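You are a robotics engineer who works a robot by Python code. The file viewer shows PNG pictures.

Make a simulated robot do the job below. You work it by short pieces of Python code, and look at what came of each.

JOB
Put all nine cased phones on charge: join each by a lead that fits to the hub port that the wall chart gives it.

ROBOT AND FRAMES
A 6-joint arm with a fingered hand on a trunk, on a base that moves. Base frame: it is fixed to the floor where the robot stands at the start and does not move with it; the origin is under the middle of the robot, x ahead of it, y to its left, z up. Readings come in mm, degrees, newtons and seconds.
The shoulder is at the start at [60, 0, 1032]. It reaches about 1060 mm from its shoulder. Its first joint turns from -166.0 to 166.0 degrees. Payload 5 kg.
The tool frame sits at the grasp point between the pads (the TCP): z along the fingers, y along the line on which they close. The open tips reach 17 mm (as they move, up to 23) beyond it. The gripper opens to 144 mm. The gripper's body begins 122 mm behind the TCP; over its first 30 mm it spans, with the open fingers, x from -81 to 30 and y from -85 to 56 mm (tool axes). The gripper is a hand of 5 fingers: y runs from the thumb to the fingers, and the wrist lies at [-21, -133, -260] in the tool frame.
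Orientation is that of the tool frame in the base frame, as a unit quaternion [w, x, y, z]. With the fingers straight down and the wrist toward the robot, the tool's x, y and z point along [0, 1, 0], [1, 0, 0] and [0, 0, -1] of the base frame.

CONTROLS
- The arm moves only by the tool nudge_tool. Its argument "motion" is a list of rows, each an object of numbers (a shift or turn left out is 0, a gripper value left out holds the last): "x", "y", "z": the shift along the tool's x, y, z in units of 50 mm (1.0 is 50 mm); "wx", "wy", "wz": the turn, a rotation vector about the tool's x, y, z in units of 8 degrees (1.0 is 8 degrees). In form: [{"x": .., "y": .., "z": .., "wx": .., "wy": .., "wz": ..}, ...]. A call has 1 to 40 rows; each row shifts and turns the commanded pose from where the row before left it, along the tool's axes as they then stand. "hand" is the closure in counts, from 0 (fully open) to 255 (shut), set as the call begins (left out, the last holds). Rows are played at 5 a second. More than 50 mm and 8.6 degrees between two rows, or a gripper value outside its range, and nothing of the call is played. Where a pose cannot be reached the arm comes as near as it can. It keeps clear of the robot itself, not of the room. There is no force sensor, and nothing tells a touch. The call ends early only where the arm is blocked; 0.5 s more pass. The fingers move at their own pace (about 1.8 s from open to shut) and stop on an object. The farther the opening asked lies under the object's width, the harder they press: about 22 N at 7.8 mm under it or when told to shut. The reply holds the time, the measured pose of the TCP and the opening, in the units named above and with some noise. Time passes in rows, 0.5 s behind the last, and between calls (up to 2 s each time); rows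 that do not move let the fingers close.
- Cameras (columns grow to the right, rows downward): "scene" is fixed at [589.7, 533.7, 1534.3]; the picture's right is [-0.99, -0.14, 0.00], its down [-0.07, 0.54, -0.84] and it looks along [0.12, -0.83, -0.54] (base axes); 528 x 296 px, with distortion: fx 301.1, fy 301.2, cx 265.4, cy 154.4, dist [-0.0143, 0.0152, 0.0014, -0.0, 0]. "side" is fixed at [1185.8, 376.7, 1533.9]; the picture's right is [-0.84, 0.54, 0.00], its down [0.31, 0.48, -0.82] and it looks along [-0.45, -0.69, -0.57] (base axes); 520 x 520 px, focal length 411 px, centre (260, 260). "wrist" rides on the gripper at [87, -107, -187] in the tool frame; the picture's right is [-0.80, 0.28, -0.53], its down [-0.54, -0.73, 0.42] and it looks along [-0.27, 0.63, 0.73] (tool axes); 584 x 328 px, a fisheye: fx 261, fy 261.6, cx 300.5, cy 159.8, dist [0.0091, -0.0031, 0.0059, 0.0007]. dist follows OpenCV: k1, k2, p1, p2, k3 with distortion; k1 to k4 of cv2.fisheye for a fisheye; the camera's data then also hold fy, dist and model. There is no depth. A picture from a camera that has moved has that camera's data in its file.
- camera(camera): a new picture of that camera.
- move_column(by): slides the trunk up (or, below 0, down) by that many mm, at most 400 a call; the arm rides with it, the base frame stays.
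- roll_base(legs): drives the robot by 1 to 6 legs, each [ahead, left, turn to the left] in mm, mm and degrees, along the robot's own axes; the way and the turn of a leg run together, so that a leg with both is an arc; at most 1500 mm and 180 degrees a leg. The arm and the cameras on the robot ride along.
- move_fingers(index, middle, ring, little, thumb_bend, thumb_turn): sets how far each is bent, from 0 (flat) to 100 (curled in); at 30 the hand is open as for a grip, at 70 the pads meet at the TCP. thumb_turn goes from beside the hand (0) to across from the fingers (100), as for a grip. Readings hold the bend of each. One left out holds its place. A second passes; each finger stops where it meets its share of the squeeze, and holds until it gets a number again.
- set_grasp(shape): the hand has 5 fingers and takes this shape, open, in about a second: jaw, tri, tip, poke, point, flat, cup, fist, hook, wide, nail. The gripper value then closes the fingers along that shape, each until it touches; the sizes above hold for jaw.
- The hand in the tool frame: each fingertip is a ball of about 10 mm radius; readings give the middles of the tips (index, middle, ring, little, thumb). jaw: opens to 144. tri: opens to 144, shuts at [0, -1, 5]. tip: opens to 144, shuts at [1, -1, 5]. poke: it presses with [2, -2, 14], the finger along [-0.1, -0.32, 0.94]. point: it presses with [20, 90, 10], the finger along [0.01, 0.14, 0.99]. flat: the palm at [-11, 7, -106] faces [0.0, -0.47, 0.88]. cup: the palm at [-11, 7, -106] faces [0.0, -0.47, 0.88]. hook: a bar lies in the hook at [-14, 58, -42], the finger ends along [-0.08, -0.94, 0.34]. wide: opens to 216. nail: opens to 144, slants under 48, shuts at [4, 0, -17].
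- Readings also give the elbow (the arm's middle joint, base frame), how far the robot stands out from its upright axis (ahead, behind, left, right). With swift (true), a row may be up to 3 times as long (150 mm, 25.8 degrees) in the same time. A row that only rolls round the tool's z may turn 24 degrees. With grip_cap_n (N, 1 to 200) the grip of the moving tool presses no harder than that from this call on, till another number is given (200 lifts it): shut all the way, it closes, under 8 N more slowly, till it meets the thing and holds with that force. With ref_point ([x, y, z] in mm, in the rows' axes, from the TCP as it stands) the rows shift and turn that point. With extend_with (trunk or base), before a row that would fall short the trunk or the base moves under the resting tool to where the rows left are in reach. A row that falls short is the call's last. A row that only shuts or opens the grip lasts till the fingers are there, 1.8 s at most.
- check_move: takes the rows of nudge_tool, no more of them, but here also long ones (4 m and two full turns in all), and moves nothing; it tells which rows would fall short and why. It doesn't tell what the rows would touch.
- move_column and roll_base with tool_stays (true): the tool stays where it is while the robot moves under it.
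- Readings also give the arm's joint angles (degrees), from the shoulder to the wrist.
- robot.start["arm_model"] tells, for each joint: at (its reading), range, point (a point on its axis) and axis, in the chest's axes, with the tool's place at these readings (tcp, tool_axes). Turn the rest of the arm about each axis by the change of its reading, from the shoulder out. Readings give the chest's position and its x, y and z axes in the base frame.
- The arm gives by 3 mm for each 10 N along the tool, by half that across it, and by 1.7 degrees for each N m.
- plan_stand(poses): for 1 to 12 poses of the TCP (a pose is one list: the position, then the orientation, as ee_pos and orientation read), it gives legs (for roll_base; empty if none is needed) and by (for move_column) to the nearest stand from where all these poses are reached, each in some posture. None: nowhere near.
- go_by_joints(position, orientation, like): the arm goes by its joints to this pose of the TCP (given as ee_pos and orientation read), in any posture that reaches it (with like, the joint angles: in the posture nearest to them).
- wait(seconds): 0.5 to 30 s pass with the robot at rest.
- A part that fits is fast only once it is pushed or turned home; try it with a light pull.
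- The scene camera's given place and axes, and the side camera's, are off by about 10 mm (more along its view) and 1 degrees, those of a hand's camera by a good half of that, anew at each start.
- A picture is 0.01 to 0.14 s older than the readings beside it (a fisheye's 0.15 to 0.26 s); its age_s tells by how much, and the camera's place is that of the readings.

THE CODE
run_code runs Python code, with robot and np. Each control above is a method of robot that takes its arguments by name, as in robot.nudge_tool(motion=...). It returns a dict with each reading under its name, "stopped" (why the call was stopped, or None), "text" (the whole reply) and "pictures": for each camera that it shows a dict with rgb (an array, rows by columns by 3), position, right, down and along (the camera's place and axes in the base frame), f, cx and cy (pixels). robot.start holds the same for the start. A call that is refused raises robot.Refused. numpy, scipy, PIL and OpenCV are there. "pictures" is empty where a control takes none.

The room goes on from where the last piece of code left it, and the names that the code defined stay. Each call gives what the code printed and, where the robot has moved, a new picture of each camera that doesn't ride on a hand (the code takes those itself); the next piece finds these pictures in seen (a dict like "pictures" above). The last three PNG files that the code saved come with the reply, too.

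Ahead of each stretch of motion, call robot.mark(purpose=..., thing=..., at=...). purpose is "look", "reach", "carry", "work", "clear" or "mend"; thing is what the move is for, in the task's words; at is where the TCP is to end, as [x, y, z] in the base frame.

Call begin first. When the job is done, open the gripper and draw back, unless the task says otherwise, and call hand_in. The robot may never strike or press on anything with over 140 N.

Request:
begin()

```text
The code runs in /workdir/runs/start0.
t: 0.0
ee_pos: [299.3, -400.8, 1254.4]
orientation: [0.0, 0.707, 0.707, 0.001]
gripper_width: 143.9
shape: jaw
bend: [30.0, 30.0, 30.0, 30.0, 30.0, 97.0]
fingertips: [[8.4, 80.8, 4.2], [-16.2, 82.0, 5.8], [-39.0, 83.0, 0.0], [-61.0, 80.1, -26.2], [-0.2, -83.3, 2.9]]
joint angles: [75.9, 0.5, 0.0, 76.7, -1.0, 112.3, -107.8]
elbow: [70.5, -40.2, 1382.9]
trunk travel left (down, up): [-441.0, 149.0]
robot x, y, heading: [-0.5, -2.0, 0.1]
stands out: [407.0, 319.0, 319.0, 489.0]
chest position: [-0.8, -1.2, 1031.6]
chest axes: [[1.0, 0.0, 0.0], [0.0, 1.0, 0.0006], [0.0, -0.0006, 1.0]]
at 0 s; pictures: scene, side
```

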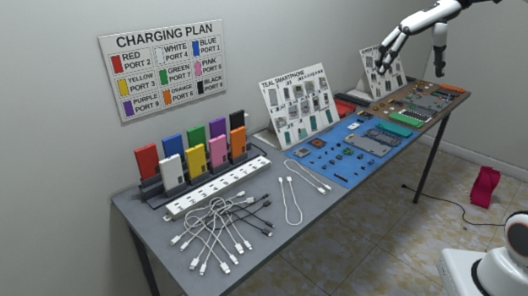

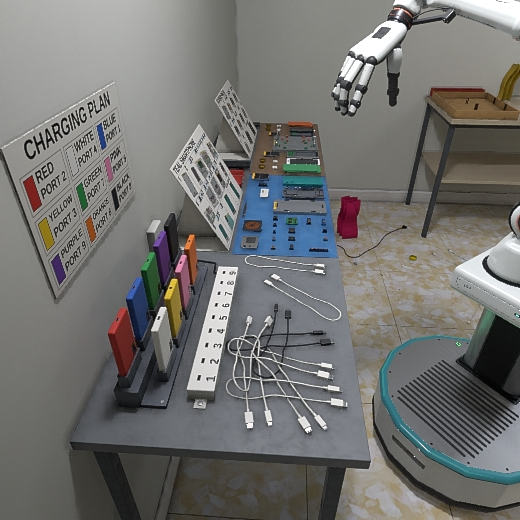

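```python
import numpy as np, cv2, json
from PIL import Image
st=robot.start
print(st.keys())
for k,v in st.items():
    if k not in('pictures','text'): print(k,v)
for c,p in st['pictures'].items():
    print(c,{k:(v if k!='rgb' else v.shape) for k,v in p.items()})
def up(img,box,s,name,interp=cv2.INTER_CUBIC):
    x0,y0,x1,y1=box
    im=cv2.resize(img[y0:y1,x0:x1],None,fx=s,fy=s,interpolation=interp)
    Image.fromarray(im).save(name); return im
up(st['pictures']['scene']['rgb'],(90,10,360,290),4,'a.png')
up(st['pictures']['side']['rgb'],(90,200,370,460),4,'b.png')
r=robot.camera(camera='wrist')
print({k:v for k,v in r['pictures']['wrist'].items() if k!='rgb'})
Image.fromarray(r['pictures']['wrist']['rgb']).save('c.png')
```

```text
dict_keys(['stopped', 'text', 't', 'ee_pos', 'orientation', 'gripper_width', 'shape', 'bend', 'fingertips', 'joint angles', 'elbow', 'trunk travel left (down, up)', 'robot x, y, heading', 'stands out', 'chest position', 'chest axes', 'pictures', 'arm_model'])
stopped None
t 0.0
ee_pos [299.3, -400.8, 1254.4]
orientation [0.0, 0.707, 0.707, 0.001]
gripper_width 143.9
shape jaw
bend [30.0, 30.0, 30.0, 30.0, 30.0, 97.0]
fingertips [[8.4, 80.8, 4.2], [-16.2, 82.0, 5.8], [-39.0, 83.0, 0.0], [-61.0, 80.1, -26.2], [-0.2, -83.3, 2.9]]
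joint angles [75.9, 0.5, 0.0, 76.7, -1.0, 112.3, -107.8]
elbow [70.5, -40.2, 1382.9]
trunk travel left (down, up) [-441.0, 149.0]
robot x, y, heading [-0.5, -2.0, 0.1]
stands out [407.0, 319.0, 319.0, 489.0]
chest position [-0.8, -1.2, 1031.6]
chest axes [[1.0, 0.0, 0.0], [0.0, 1.0, 0.0006], [0.0, -0.0006, 1.0]]
arm_model {'at': [75.9, 0.51, 0.0, 76.65, -0.96, 112.28, -107.79], 'range': [[-164.0, 164.0], [-84.0, 118.0], [0.0, 0.0], [2.0, 147.0], [-164.0, 164.0], [-164.0, 164.0], [-172.0, 172.0]], 'point': [[60.0, 0.5, -171.4], [60.0, 0.6, 0.2], [60.2, -0.2, 106.4], [70.3, -40.2, 353.6], [99.4, -155.9, 421.0], [165.6, -419.6, 483.2], [207.8, -419.7, 427.3]], 'axis': [[0.0, -0.0006, -1.0], [0.9699, 0.2436, -0.0001], [0.0, 0.0, 0.0], [0.9699, 0.2436, -0.0001], [0.2375, -0.9455, 0.2227], [0.9593, -0.2652, 0.0972], [0.6021, -0.0008, -0.7985]], 'slides': [False, False, False, False, False, False, False], 'tcp': [299.0, -398.6, 223.0], 'tool_axes': [[0.0007, 1.0, -0.0005], [1.0, -0.0007, 0.0003], [0.0003, -0.0005, -1.0]]}
scene {'position': array([ 589.7,  533.7, 1534.3]), 'right': array([-0.9905, -0.1373,  0.    ]), 'down': array([-0.0747,  0.5393, -0.8388]), 'along': array([ 0.1151, -0.8309, -0.5444]), 'f': 301.1, 'cx': 265.4, 'cy': 154.4, 'fy': 301.2, 'dist': array([-0.0143,  0.0152,  0.0014, -0.    ,  0.    ]), 'model': 'radial', 'age_s': 0.029, 'rgb': (296, 528, 3)}
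wrist {'position': array([ 191.3, -312.8, 1442.1]), 'right': array([ 0.2825, -0.7979,  0.5325]), 'down': array([-0.7272, -0.5401, -0.4236]), 'along': array([ 0.6256, -0.2676, -0.7329]), 'f': 261.0, 'cx': 300.5, 'cy': 159.8, 'fy': 261.6, 'dist': array([ 0.0091, -0.0031,  0.0059,  0.0007]), 'model': 'fisheye', 'age_s': 0.178, 'rgb': (328, 584, 3)}
side {'position': array([1185.8,  376.7, 1533.9]), 'right': array([-0.8403,  0.5422,  0.    ]), 'down': array([ 0.3076,  0.4768, -0.8234]), 'along': array([-0.4464, -0.6919, -0.5674]), 'f': 410.9, 'cx': 260.0, 'cy': 260.0, 'age_s': 0.022, 'rgb': (520, 520, 3)}
{'position': array([ 191.3, -312.8, 1442.1]), 'right': array([ 0.2825, -0.7979,  0.5325]), 'down': array([-0.7272, -0.5401, -0.4236]), 'along': array([ 0.6256, -0.2676, -0.7329]), 'f': 261.0, 'cx': 300.5, 'cy': 159.8, 'fy': 261.6, 'dist': array([ 0.0091, -0.0031,  0.0059,  0.0007]), 'model': 'fisheye', 'age_s': 0.178}
at 0 s; pictures: a.png, b.png, c.png
```

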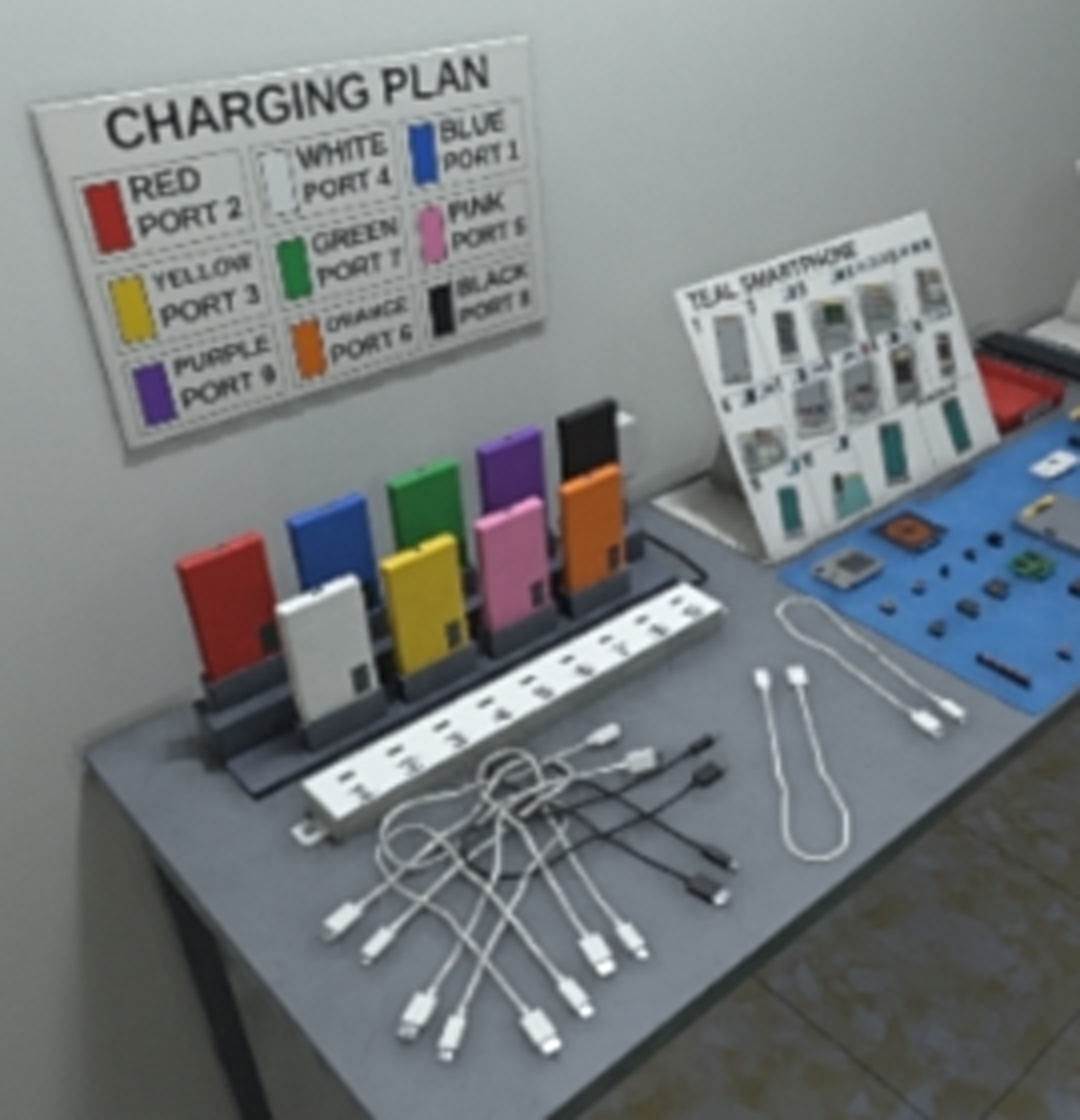

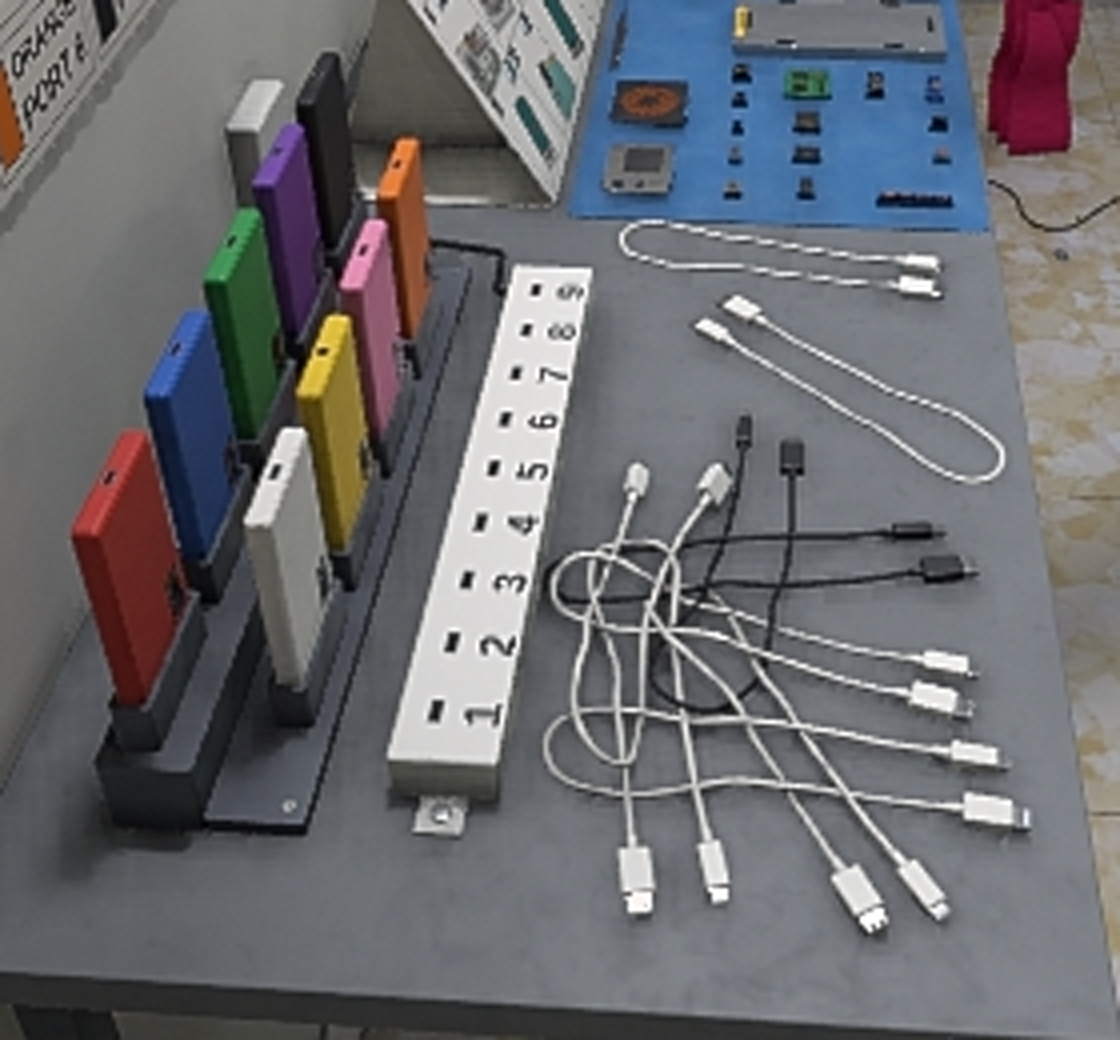

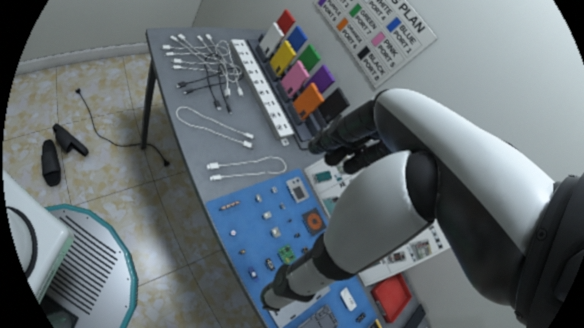

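```python
import time, os
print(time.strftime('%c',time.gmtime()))
from scipy.spatial.transform import Rotation as Rot
from scipy.optimize import least_squares
np.set_printoptions(precision=2,suppress=True,linewidth=160)
def camR(p): return np.array([p['right'],p['down'],p['along']])
def proj(p,X):
    X=np.atleast_2d(np.array(X,float)); c=(X-p['position'])@camR(p).T
    fx=p['f']; fy=p.get('fy',fx); m=p.get('model',None)
    if m=='fisheye':
        r=np.hypot(c[:,0],c[:,1]); th=np.arctan2(r,c[:,2]); k=p['dist']
        td=th*(1+k[0]*th**2+k[1]*th**4+k[2]*th**6+k[3]*th**8)
        s=td/np.maximum(r,1e-9); x=c[:,0]*s; y=c[:,1]*s
    else:
        x=c[:,0]/c[:,2]; y=c[:,1]/c[:,2]
        if m=='radial':
            k1,k2,p1,p2,k3=p['dist']; r2=x*x+y*y; d=1+k1*r2+k2*r2**2+k3*r2**3
            x,y=x*d+2*p1*x*y+p2*(r2+2*x*x), y*d+p1*(r2+2*y*y)+2*p2*x*y
    return np.c_[fx*x+p['cx'],fy*y+p['cy']]
def ray(p,uv):
    uv=np.atleast_2d(np.array(uv,float)); fx=p['f']; fy=p.get('fy',fx); m=p.get('model',None)
    x=(uv[:,0]-p['cx'])/fx; y=(uv[:,1]-p['cy'])/fy
    if m=='fisheye':
        td=np.hypot(x,y); th=td.copy(); k=p['dist']
        for _ in range(10): th=td/(1+k[0]*th**2+k[1]*th**4+k[2]*th**6+k[3]*th**8)
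        s=np.sin(th)/np.maximum(td,1e-9); d=np.c_[x*s,y*s,np.cos(th)]
    else:
        if m=='radial':
            k1,k2,p1,p2,k3=p['dist']; x0,y0=x.copy(),y.copy()
            for _ in range(10):
                r2=x*x+y*y; dd=1+k1*r2+k2*r2**2+k3*r2**3
                x,y=(x0-2*p1*x*y-p2*(r2+2*x*x))/dd,(y0-p1*(r2+2*y*y)-2*p2*x*y)/dd
        d=np.c_[x,y,np.ones_like(x)]
    d=d@camR(p); return d/np.linalg.norm(d,axis=1,keepdims=True)
def onz(p,uv,z):
    d=ray(p,uv); t=(z-p['position'][2])/d[:,2]; return p['position']+d*t[:,None]
def tri(obs):
    A=np.zeros((3,3)); b=np.zeros(3)
    for p,uv in obs:
        d=ray(p,uv)[0]; M=np.eye(3)-np.outer(d,d); A+=M; b+=M@p['position']
    X=np.linalg.solve(A,b)
    return X,[ (proj(p,X)[0]-np.array(uv)) for p,uv in obs]
def shot(cam,n=1):
    ims=[]
    for i in range(n):
        r=robot.camera(camera=cam); p=r['pictures'][cam]; ims.append(p['rgb'].astype(float))
    p=dict(p); p['avg']=np.mean(ims,0); p['rgb']=np.clip(p['avg']+.5,0,255).astype(np.uint8); p['r']={k:v for k,v in r.items() if k!='pictures'}
    return p
def zoom(img,box,s,name,grid=10,pts=None,gain=1.0,gamma=1.0,interp=cv2.INTER_CUBIC):
    x0,y0,x1,y1=[int(v) for v in box]
    x0=max(x0,0);y0=max(y0,0);x1=min(x1,img.shape[1]);y1=min(y1,img.shape[0])
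    a=np.clip(255*(np.clip(img[y0:y1,x0:x1].astype(np.float32)*gain,0,255)/255)**gamma,0,255)
    im=np.clip(cv2.resize(a,None,fx=s,fy=s,interpolation=interp),0,255).astype(np.uint8).copy()
    T=lambda u,v:(int(round((u-x0+.5)*s-.5)),int(round((v-y0+.5)*s-.5)))
    if grid:
        for u in range((x0//grid+1)*grid,x1,grid):
            X=T(u,0)[0]; cv2.line(im,(X,0),(X,8),(255,255,0),1); cv2.putText(im,str(u),(X-12,20),0,.38,(255,255,0),1)
        for v in range((y0//grid+1)*grid,y1,grid):
            Y=T(0,v)[1]; cv2.line(im,(0,Y),(8,Y),(255,255,0),1); cv2.putText(im,str(v),(10,Y+4),0,.38,(255,255,0),1)
    if pts is not None:
        for u,v in pts: cv2.drawMarker(im,T(u,v),(255,0,0),cv2.MARKER_CROSS,7,1)
    if name: Image.fromarray(im).save(name)
    return im
S0=shot('scene',12); D0=shot('side',12); W0=shot('wrist',8)
zoom(S0['avg'],(125,95,285,230),7,'a.png')
zoom(D0['avg'],(100,205,250,420),6,'b.png')
zoom(D0['avg'],(215,245,360,440),7,'c.png')
print(S0['r']['t'],W0['r']['t'])
```

```text
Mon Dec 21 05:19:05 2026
Traceback (most recent call last):
  File "code2", line 69, in <module>
    print(S0['r']['t'],W0['r']['t'])
          ~~~~~~~^^^^^
KeyError: 't'
at 0 s; pictures: a.png, b.png, c.png
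```

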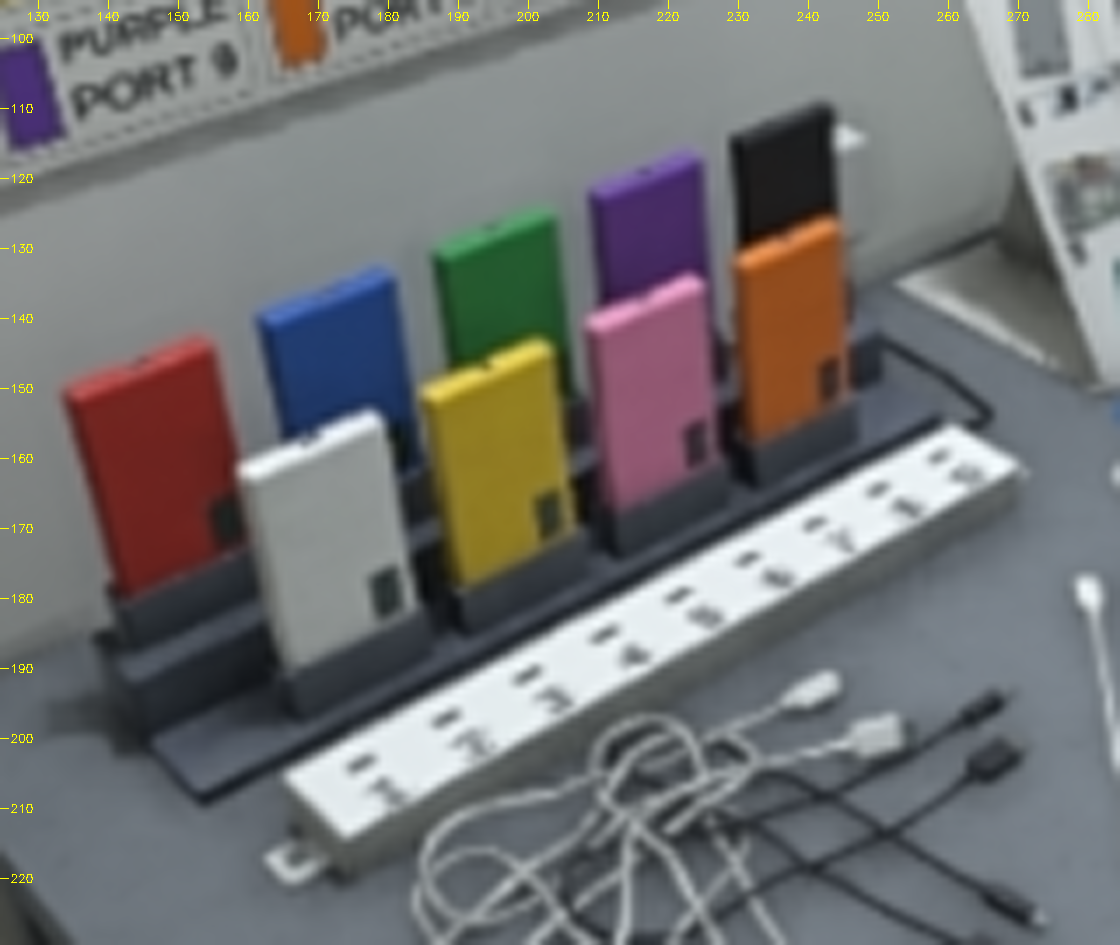

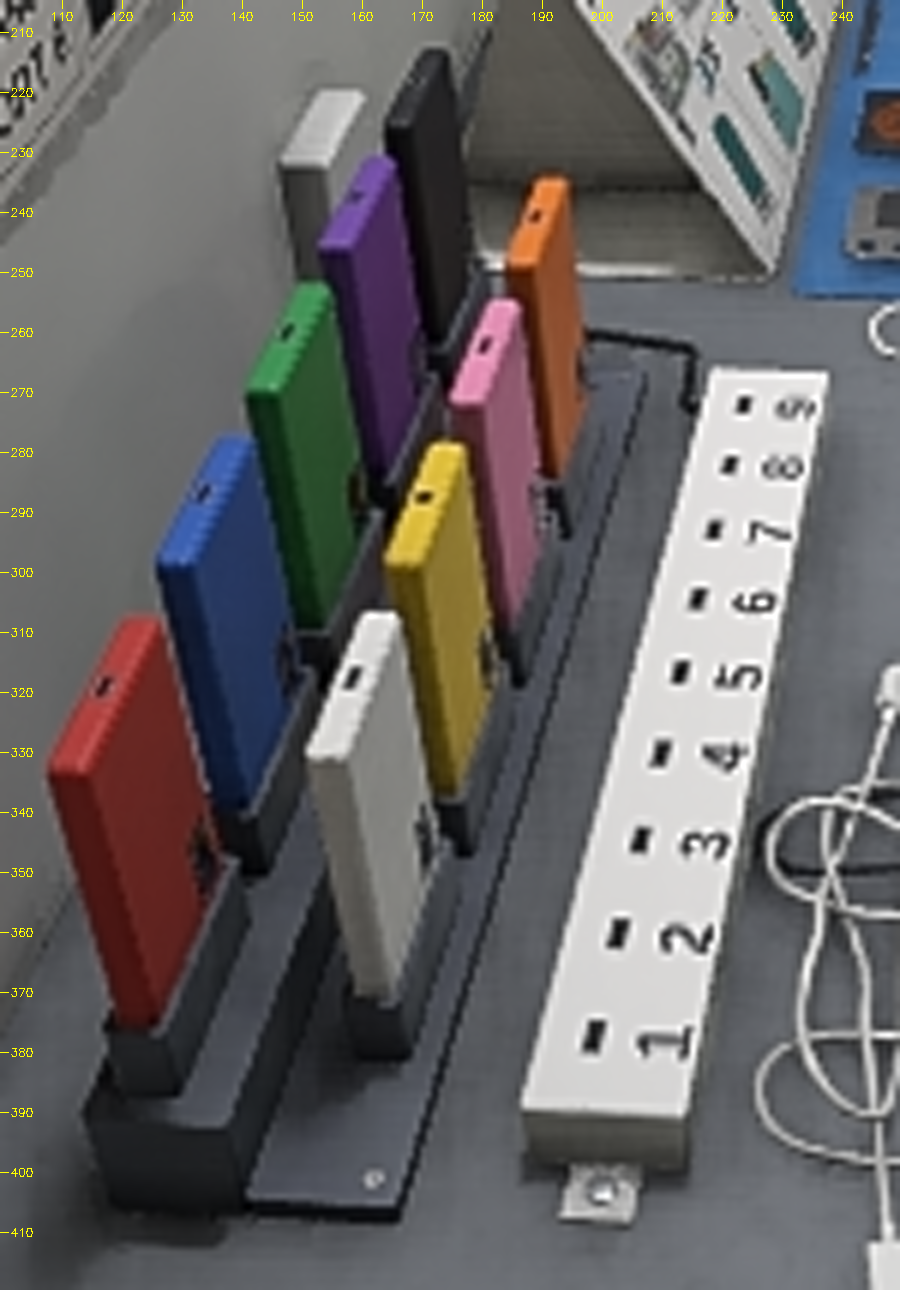

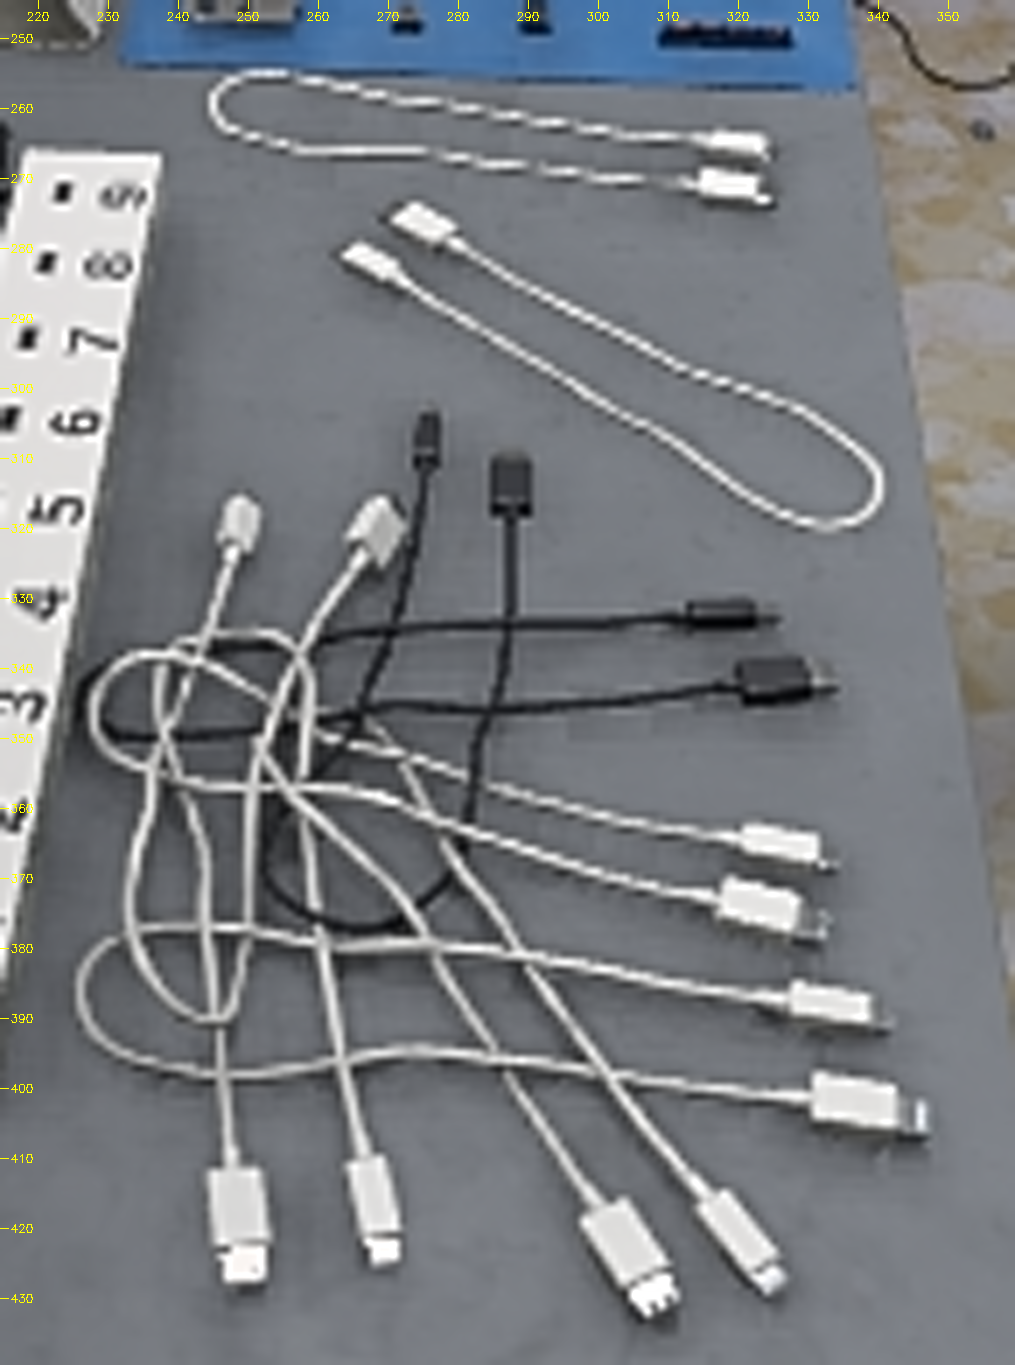

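```python
print(W0['r'])
f6=lambda X,Y:(100+(X+.5)/6-.5,205+(Y+.5)/6-.5)
f7=lambda X,Y:(125+(X+.5)/7-.5,95+(Y+.5)/7-.5)
pairs={'h1':((362,765),(594,1036)),'h2':((446,719),(617,934)),'h3':((527,675),(640,840)),'h4':((604,635),(660,754)),'h5':((679,596),(679,672)),'h6':((747,559),(697,598)),'h7':((814,524),(713,529)),'h8':((878,490),(729,465)),'h9':((939,457),(743,404)),
'red':((141,362),(103,686)),'white':((312,436),(352,678)),'blue':((325,291),(202,491)),'yellow':((486,366),(424,497)),'green':((494,229),(288,330)),'pink':((646,297),(485,345)),'purple':((644,171),(355,196)),'orange':((785,238),(535,216))}
P0={}
for k,(a,b) in pairs.items():
    X,e=tri([(S0,f7(*a)),(D0,f6(*b))]); P0[k]=X; print(k,X,e)
zoom(W0['avg'],(135,0,365,200),5,'a.png')
zoom(S0['avg'],(155,150,340,285),6,'b.png')
zoom(S0['avg'],(90,10,240,130),7,'c.png')
```

```text
{'stopped': None, 'text': 'taken', 'taken': ''}
h1 [ 986.72 -167.68  850.43] [array([-0.14,  0.42]), array([-0.16, -0.73])]
h2 [ 959.18 -205.89  849.32] [array([-0.13,  0.43]), array([-0.16, -0.73])]
h3 [ 930.86 -244.08  848.4 ] [array([-0.15,  0.5 ]), array([-0.18, -0.83])]
h4 [ 902.64 -283.07  846.18] [array([-0.12,  0.46]), array([-0.17, -0.75])]
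h5 [ 873.52 -323.2   844.11] [array([-0.1 ,  0.39]), array([-0.14, -0.64])]
h6 [ 845.4  -360.79  843.71] [array([-0.08,  0.37]), array([-0.13, -0.59])]
h7 [ 816.56 -400.62  841.61] [array([-0.07,  0.35]), array([-0.12, -0.55])]
h8 [ 787.44 -439.88  840.14] [array([-0.08,  0.4 ]), array([-0.13, -0.62])]
h9 [ 758.33 -479.9   838.84] [array([-0.08,  0.4 ]), array([-0.13, -0.62])]
red [1101.35 -247.52 1013.33] [array([-0.39,  1.35]), array([-0.43, -2.5 ])]
white [1024.53 -250.25  976.49] [array([-0.4 ,  1.37]), array([-0.43, -2.38])]
blue [1043.37 -327.14 1012.  ] [array([-0.26,  1.13]), array([-0.37, -1.99])]
yellow [ 965.81 -330.22  973.28] [array([-0.23,  0.96]), array([-0.3, -1.6])]
green [ 983.43 -407.81 1009.5 ] [array([-0.18,  0.94]), array([-0.3 , -1.58])]
pink [ 905.65 -412.74  970.9 ] [array([-0.22,  1.04]), array([-0.31, -1.67])]
purple [ 924.96 -490.13 1007.09] [array([-0.15,  0.89]), array([-0.27, -1.44])]
orange [ 847.03 -492.58  969.51] [array([-0.14,  0.8 ]), array([-0.23, -1.25])]
at 0 s; pictures: a.png, b.png, c.png
```

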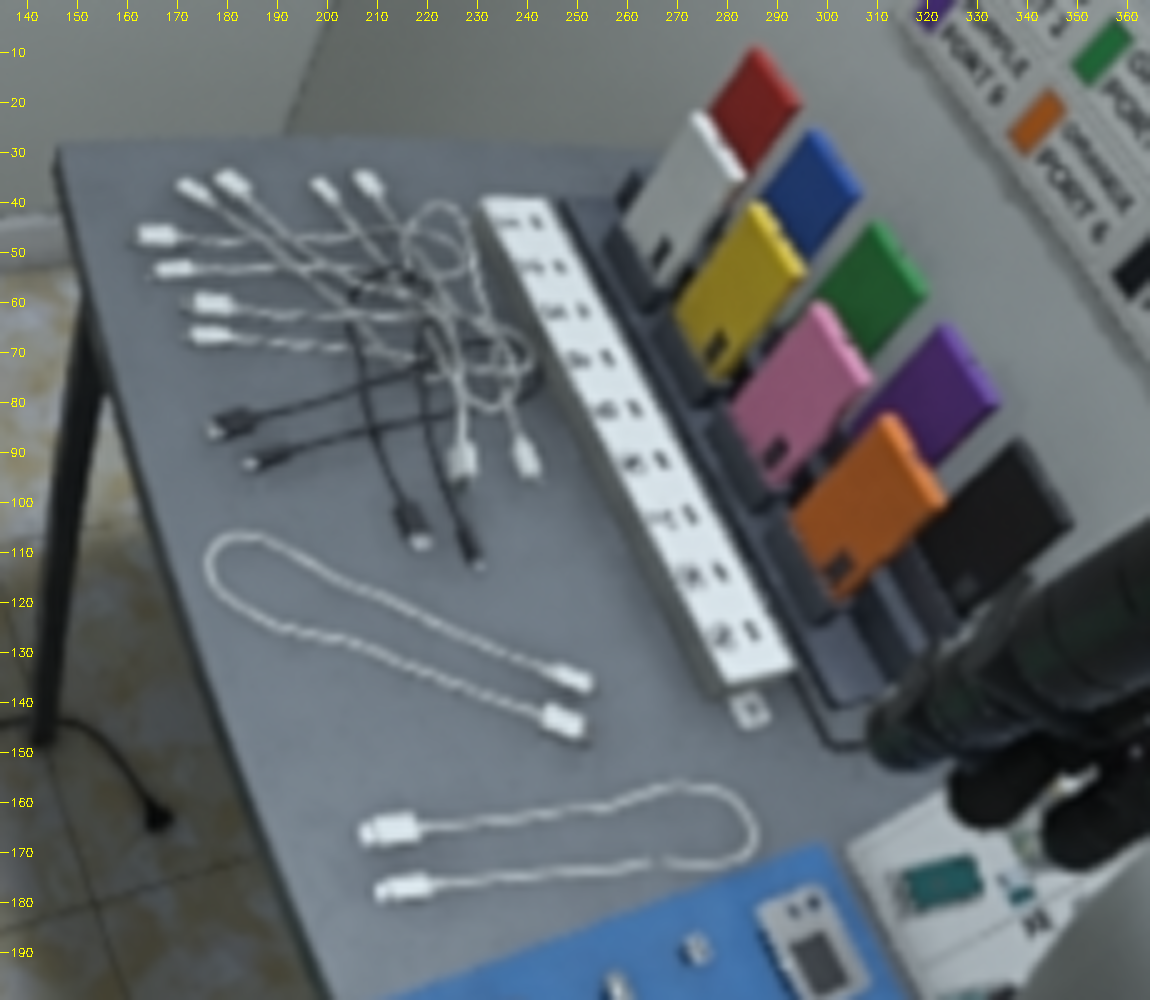

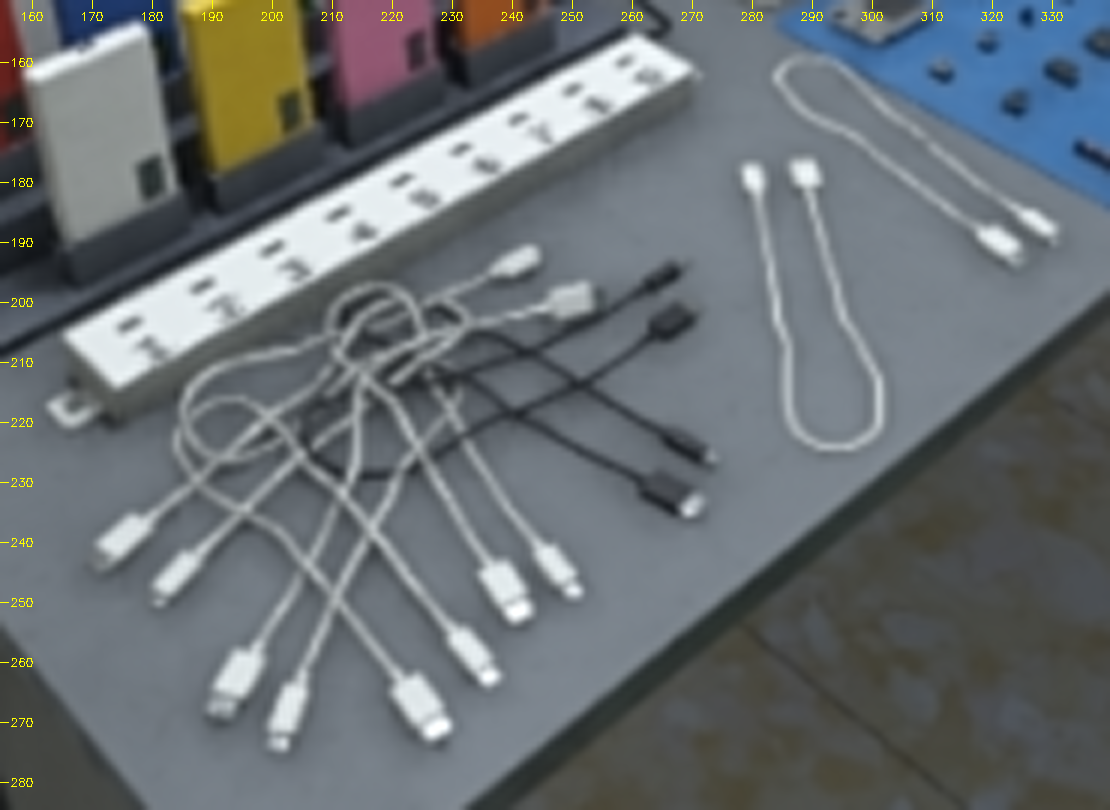

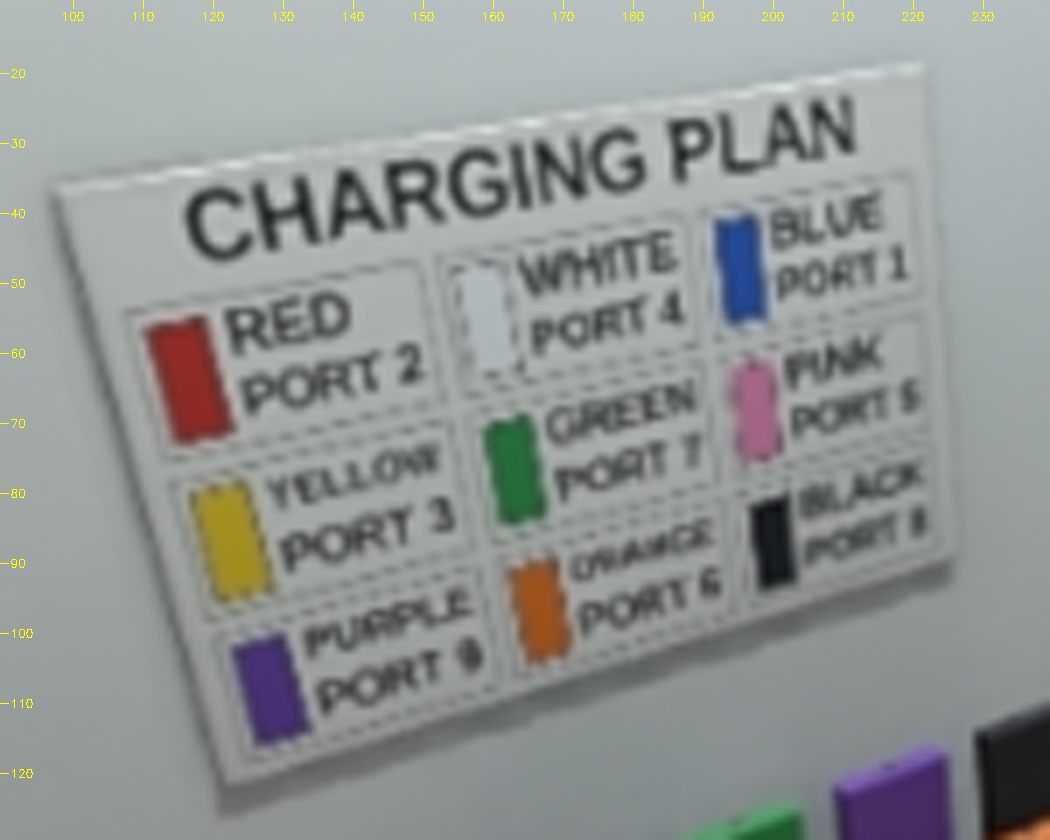

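```python
fw=lambda X,Y:(135+(X+.5)/5-.5,(Y+.5)/5-.5)
fs=lambda X,Y:(155+(X+.5)/6-.5,150+(Y+.5)/6-.5)
fd=lambda X,Y:(215+(X+.5)/7-.5,245+(Y+.5)/7-.5)
wp={'h1':(537,221),'h2':(560,266),'h3':(583,311),'h4':(608,359),'h5':(635,409),'h6':(662,461),'h7':(691,516),'h8':(721,573),'h9':(752,632)}
OBS={}
for k,(a,b) in pairs.items():
    OBS[k]={'S':f7(*a),'D':f6(*b)}
    if k in wp: OBS[k]['W']=fw(*wp[k])
plugs={'A1':((997,240),(728,184),(396,828)),'C1':((1034,221),(735,141),(410,886)),
'A2':((805,172),(423,220),(563,719)),'C2':((752,177),(368,260),(572,678)),
'A3':((572,301),(376,531),(462,460)),'C3':((515,261),(239,522),(526,455)),
'A4':((672,320),(511,484),(409,519)),'C4':((661,275),(427,440),(468,547)),
'A5':((667,492),(772,680),(235,421)),'C5':((684,443),(720,614),(273,456)),
'A6':((504,582),(759,904),(215,303)),'C6':((557,565),(781,843),(212,334)),
'A7':((417,697),(854,1100),(159,235)),'C7':((469,649),(831,1002),(176,269)),
'A8':((240,671),(626,1240),(233,183)),'C8':((289,707),(737,1229),(194,190)),
'A9':((124,536),(238,1203),(369,183)),'C9':((176,574),(373,1193),(325,190))}
for k,(a,b,c) in plugs.items(): OBS[k]={'S':fs(*a),'D':fd(*b),'W':fw(*c)}
def adj(p,d):
    q=dict(p); R=Rot.from_rotvec(np.radians(d[3:6])).as_matrix()
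    q['position']=p['position']+d[:3]
    for k in('right','down','along'): q[k]=R@p[k]
    return q
keys=list(OBS); C0={'S':S0,'D':D0,'W':W0}
X0=np.array([tri([(C0[c],uv) for c,uv in OBS[k].items()])[0] for k in keys])
def res(v):
    C={c:adj(C0[c],v[6*i:6*i+6]) for i,c in enumerate('SDW')}; X=v[18:].reshape(-1,3); r=[]
    for k,x in zip(keys,X):
        for c,uv in OBS[k].items(): r+=list((proj(C[c],x)[0]-uv)/0.3)
    r+=list(v[:18]/np.array([8,8,8,.7,.7,.7]*2+[4,4,4,.4,.4,.4]))
    for grp in (['h%d'%i for i in range(1,10)],['red','blue','green','purple'],['white','yellow','pink','orange'],['A1','A2','A4','A5','A6','A7','A8','A9']):
        z=np.array([X[keys.index(k),2] for k in grp]); r+=list((z-z.mean())/.5)
    return np.array(r)
sol=least_squares(res,np.r_[np.zeros(18),X0.ravel()])
print(sol.x[:18].reshape(3,6),np.sqrt(np.mean(sol.fun**2)))
P1=dict(zip(keys,sol.x[18:].reshape(-1,3)))
Sa,Da,Wa=[adj(C0[c],sol.x[6*i:6*i+6]) for i,c in enumerate('SDW')]
U=P1['h1']-P1['h9']; U[2]=0; print(np.linalg.norm(U)/8); U/=np.linalg.norm(U); N=np.array([U[1],-U[0],0]); Z=np.array([0,0,1.])
print(U,N,np.degrees(np.arctan2(N[1],N[0])))
TT=np.array([N,U,Z])
for k in keys: print(k,P1[k],TT@P1[k])
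zt=np.mean([P1[k][2] for k in ['A1','A2','A4','A5','A6','A7','A8','A9']])-6
for uv in [(370,461),(71,443),(337,257),(318,124)]: print('table',TT@onz(Da,uv,zt)[0])
zoom(D0['avg'],(300,0,520,520),2,'a.png',grid=20)
```

```text
[[  8.09  -6.45 -12.73   0.11   0.37   0.58]
 [  0.2    3.88  -0.94   0.3    0.06  -0.79]
 [ -2.07   0.64   3.42  -0.12   0.34   0.32]] 0.5244646484987391
45.301727340218584
[0.61 0.79 0.  ] [ 0.79 -0.61  0.  ] -37.35633399065351
h1 [ 983.33 -144.75  860.  ] [869.46 481.6  860.  ]
h2 [ 956.24 -181.12  859.75] [869.99 436.25 859.75]
h3 [ 928.61 -216.84  859.8 ] [869.7  391.09 859.8 ]
h4 [ 901.27 -252.73  859.63] [869.75 345.98 859.63]
h5 [ 873.37 -289.27  859.69] [869.74 300.01 859.69]
h6 [ 846.12 -324.76  859.74] [869.62 255.25 859.74]
h7 [ 818.64 -360.87  859.66] [869.68 209.88 859.66]
h8 [ 790.97 -396.71  859.66] [869.43 164.6  859.66]
h9 [ 763.43 -432.83  859.75] [869.46 119.18 859.75]
red [1095.31 -222.5  1018.09] [1005.65  487.74 1018.09]
white [1020.29 -224.12  982.49] [946.99 440.93 982.49]
blue [1038.25 -297.3  1018.31] [1005.68  393.66 1018.31]
yellow [ 962.92 -298.08  982.49] [946.27 347.34 982.49]
green [ 979.82 -371.47 1018.31] [1004.23  299.26 1018.31]
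pink [ 904.85 -373.55  982.49] [945.9  252.11 982.49]
purple [ 923.39 -446.32 1018.29] [1004.79  205.52 1018.29]
orange [ 848.37 -447.64  982.63] [945.97 158.95 982.63]
A1 [ 520.92 -314.06  838.15] [604.63  66.44 838.15]
C1 [ 498.   -336.3   837.34] [599.9   34.85 837.34]
A2 [ 639.22 -361.4   838.38] [727.39 100.59 838.38]
C2 [ 670.56 -353.74  836.73] [747.65 125.69 836.73]
A3 [ 758.64 -220.36  841.98] [736.74 285.16 841.98]
C3 [ 796.27 -250.17  841.44] [784.73 284.3  841.44]
A4 [ 701.01 -218.04  837.54] [689.52 252.04 837.54]
C4 [ 711.49 -256.82  834.12] [721.38 227.57 834.12]
A5 [686.21 -94.46 837.42] [602.77 341.28 837.42]
C5 [ 681.17 -128.04  836.25] [619.14 311.54 836.25]
A6 [752.88 -25.47 838.32] [613.91 436.58 838.32]
C6 [730.8  -40.32 837.59] [605.36 411.38 837.59]
A7 [776.23  42.33 838.22] [591.32 504.64 838.22]
C7 [759.4   13.76 838.71] [595.28 471.72 838.71]
A8 [857.78  41.5  838.21] [656.65 553.47 838.21]
C8 [830.48  55.66 838.28] [626.36 548.15 838.28]
A9 [939.4  -25.3  838.21] [762.06 549.89 838.21]
C9 [906.53  -7.74 837.78] [725.28 543.9  837.78]
table [541.95 618.99 832.06]
table [1079.85  621.51  832.06]
table [543.71 -17.04 832.06]
table [  533.08 -1368.59   832.06]
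at 0 s; pictures: a.png
```

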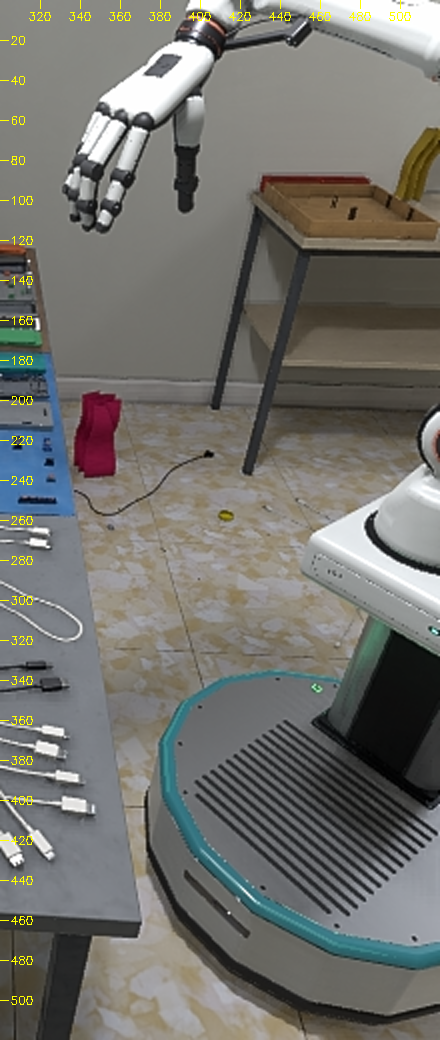

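```python
AM=st['arm_model']; JI=[0,1,3,4,5,6]
AP=np.array(AM['point'])[JI]; AA=np.array(AM['axis'])[JI]; AA/=np.linalg.norm(AA,axis=1,keepdims=True); Q0=np.array(AM['at'])[JI]; QR=np.array(AM['range'])[JI]
T0R=np.array(AM['tool_axes']).T; T0R=Rot.from_matrix(T0R).as_matrix(); T0p=np.array(AM['tcp'])
def rodr(a,t):
    K=np.array([[0,-a[2],a[1]],[a[2],0,-a[0]],[-a[1],a[0],0]]); return np.eye(3)+np.sin(t)*K+(1-np.cos(t))*K@K
def fk(q):
    R=np.eye(3); t=np.zeros(3); pts=[]; axs=[]
    for i in range(6):
        pts.append(R@AP[i]+t); axs.append(R@AA[i])
        Ri=rodr(AA[i],np.radians(q[i]-Q0[i])); t=t+R@(AP[i]-Ri@AP[i]); R=R@Ri
    return R@T0p+t,R@T0R,np.array(pts),np.array(axs)
def rv(R): return Rot.from_matrix(R).as_rotvec()
def ik(p,R,q,it=60,clip=True):
    q=np.array(q,float)
    for k in range(it):
        pp,RR,pts,axs=fk(q); e=np.r_[p-pp,300*rv(R@RR.T)]
        J=np.r_[np.cross(axs,pp-pts).T,300*axs.T]
        if np.linalg.norm(e)<.05: break
        dq=np.linalg.solve(J.T@J+(20+np.linalg.norm(e)*5)*np.eye(6),J.T@e); m=np.abs(dq).max()
        if m>.3: dq*=.3/m
        q+=np.degrees(dq)
        if clip: q=np.clip(q,QR[:,0],QR[:,1])
    return q,np.linalg.norm(e),np.linalg.svd(J,compute_uv=False)[-1]
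def chest(nu,head,z):  # table-frame stand -> chest pose in table frame
    return np.array([nu[0],nu[1],z]),rodr(Z,np.radians(head))
def ikT(p,R,ch,q,**k): return ik(ch[1].T@(p-ch[0]),ch[1].T@R,q,**k)
def Rgrasp(yaw,th):
    d=np.array([np.cos(np.radians(yaw)),np.sin(np.radians(yaw)),0]); c,s=np.cos(np.radians(th)),np.sin(np.radians(th))
    x=d*c+Z*s; z=d*s-Z*c; return np.c_[x,np.cross(z,x),z]
def Rins(th):
    c,s=np.cos(np.radians(th)),np.sin(np.radians(th)); x=np.array([-s,0,-c]); z=np.array([c,0,-s]); return np.c_[x,np.cross(z,x),z]
tips={'A1':(770,191),'C1':(772,146),'A2':(392,205),'C2':(340,247),'A3':(388,498),'C3':(244,494),'A4':(512,445),'C4':(431,405),'A5':(836,682),'C5':(778,617),'A6':(826,925),'C6':(836,860),'A7':(928,1118),'C7':(890,1021),'A8':(664,1310),'C8':(776,1287),'A9':(244,1283),'C9':(384,1263)}
backs={'A1':(696,180),'C1':(706,139),'A2':(455,235),'C2':(396,274),'A3':(362,560),'C3':(233,548),'A4':(511,517),'C4':(425,472),'A5':(735,683),'C5':(685,616),'A6':(715,896),'C6':(738,838),'A7':(812,1096),'C7':(790,998),'A8':(600,1205),'C8':(710,1195),'A9':(233,1165),'C9':(365,1157)}
YAW={}
for k in tips:
    a=TT@onz(Da,fd(*tips[k]),837)[0]; b=TT@onz(Da,fd(*backs[k]),837)[0]; YAW[k]=np.degrees(np.arctan2(*(a-b)[1::-1])); print(k,a,b,round(YAW[k]),round(np.linalg.norm(a-b),1))
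rng=np.random.default_rng(0)
def allik(p,R,ch,n=40):
    out=[]
    for i in range(n):
        q,e,s=ikT(p,R,ch,rng.uniform(QR[:,0],QR[:,1]))
        if e<.5 and not any(np.abs(q-o[0]).max()<2 for o in out): out.append((q,s))
    return out
ch=chest((170,200),0,1100)
for nm,p,R in [('h5',[870,300,885],Rins(35)),('green',[1005,300,1040],Rins(35))]+[(k,TT@P1[k],Rgrasp(YAW[k],35)) for k in['A1','A2','A4','A7','A8','A9']]:
    print(nm)
    for q,s in allik(np.array(p,float),R,ch): print('   ',q.round(0),round(s))
print(fk(Q0)[2], T0R.T@AA[5], T0R.T@(AP[5]-T0p))
```

```text
A1 [586.96  68.53 837.  ] [616.75  63.03 837.  ] 170 30.3
C1 [584.12  36.71 837.  ] [611.34  33.59 837.  ] 173 27.4
A2 [740.25  88.88 837.  ] [714.3 107.1 837. ] -35 31.7
C2 [759.6  118.14 837.  ] [736.69 133.9  837.  ] -35 27.8
A3 [733.99 262.66 837.  ] [741.54 294.71 837.  ] -103 32.9
C3 [785.15 264.13 837.  ] [786.58 291.85 837.  ] -93 27.8
A4 [690.35 231.35 837.  ] [690.32 269.47 837.  ] -90 38.1
C4 [720.43 211.24 837.  ] [721.36 248.07 837.  ] -91 36.8
A5 [582.55 341.34 837.  ] [615.83 344.09 837.  ] -175 33.4
C5 [599.68 312.52 837.  ] [631.07 314.21 837.  ] -177 31.4
A6 [593.78 442.03 837.  ] [626.64 433.27 837.  ] 165 34.0
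C6 [588.71 416.68 837.  ] [618.41 409.99 837.  ] 167 30.4
A7 [570.45 508.29 837.  ] [602.55 503.18 837.  ] 171 32.5
C7 [577.93 475.82 837.  ] [606.45 469.62 837.  ] 168 29.2
A8 [646.73 572.83 837.  ] [663.18 542.4  837.  ] 118 34.6
C8 [616.67 564.06 837.  ] [632.96 537.23 837.  ] 121 31.4
A9 [758.43 572.49 837.  ] [764.59 536.7  837.  ] 100 36.3
C9 [721.4  564.03 837.  ] [728.19 531.67 837.  ] 102 33.1
h5
    [  4.  29. 122. -51. -54. -23.] 87
    [  4.  29. 122. 101.  54. 129.] 87
green
    [  3.  29.  93. -83. -47.  17.] 76
A1
    [  30.   47.   90. -122. -106.  105.] 106
    [  30.   47.   90.   -9.  106. -142.] 111
A2
    [-13.  32. 120. 140. -70.  36.] 119
A4
    [ -20.   52.   81. -154. -117.   76.] 90
A7
    [ -16.   39.  105. -103.  -76.  110.] 120
    [ -16.   39.  105.   34.   75. -112.] 123
A8
    [ -20.   28.  126.  100.   41. -109.] 71
    [-20.  28. 126. -59. -41.  92.] 71
A9
    [ -21.   33.  118.  121.   30. -108.] 54
    [-21.  33. 118. -44. -30.  87.] 54
[[  60.     0.5 -171.4]
 [  60.     0.6    0.2]
 [  70.3  -40.2  353.6]
 [  99.4 -155.9  421. ]
 [ 165.6 -419.6  483.2]
 [ 207.8 -419.7  427.3]] [0.  0.6 0.8] [ -21.27  -91.12 -204.32]
at 0 s; pictures: none, as the robot has not moved
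```

```python
robot.mark(purpose='reach',thing='lead plug (hand takes the nail pinch)',at=[299,-401,1254])
r=robot.set_grasp(shape='nail'); print(r['text'])
W1=shot('wrist',3); D1=shot('side',3); S1=shot('scene',3)
zoom(W1['avg'],(0,0,584,328),2,'a.png',grid=20,pts=proj(W1,np.array(r['fingertips'])@Rot.from_quat(np.roll(r['orientation'],-1)).as_matrix().T+r['ee_pos']),gamma=.7)
zoom(D1['avg'],(320,0,470,130),6,'b.png')
zoom(S1['avg'],(365,0,480,90),7,'c.png')
```

```text
t: 0.9
ee_pos: [299.1, -400.6, 1254.2]
orientation: [0.0, 0.708, 0.706, 0.001]
gripper_width: 140.1
shape: nail
bend: [32.0, 90.0, 94.0, 93.0, 31.0, 97.0]
fingertips: [[0.8, 75.5, 6.5], [-12.8, -4.9, -60.6], [-36.0, -10.0, -75.8], [-52.8, -12.9, -80.0], [-0.2, -83.3, 2.9]]
joint angles: [75.9, 0.4, 0.0, 76.8, -0.9, 112.2, -107.7]
elbow: [70.2, -42.1, 1386.8]
trunk travel left (down, up): [-441.0, 149.0]
robot x, y, heading: [-0.5, -2.0, 0.1]
stands out: [388.0, 319.0, 319.0, 489.0]
chest position: [-0.9, -1.2, 1031.6]
chest axes: [[1.0, 0.0, 0.0001], [0.0, 1.0, 0.0006], [-0.0001, -0.0006, 1.0]]
at 1 s; pictures: scene, side, a.png, b.png, c.png
```

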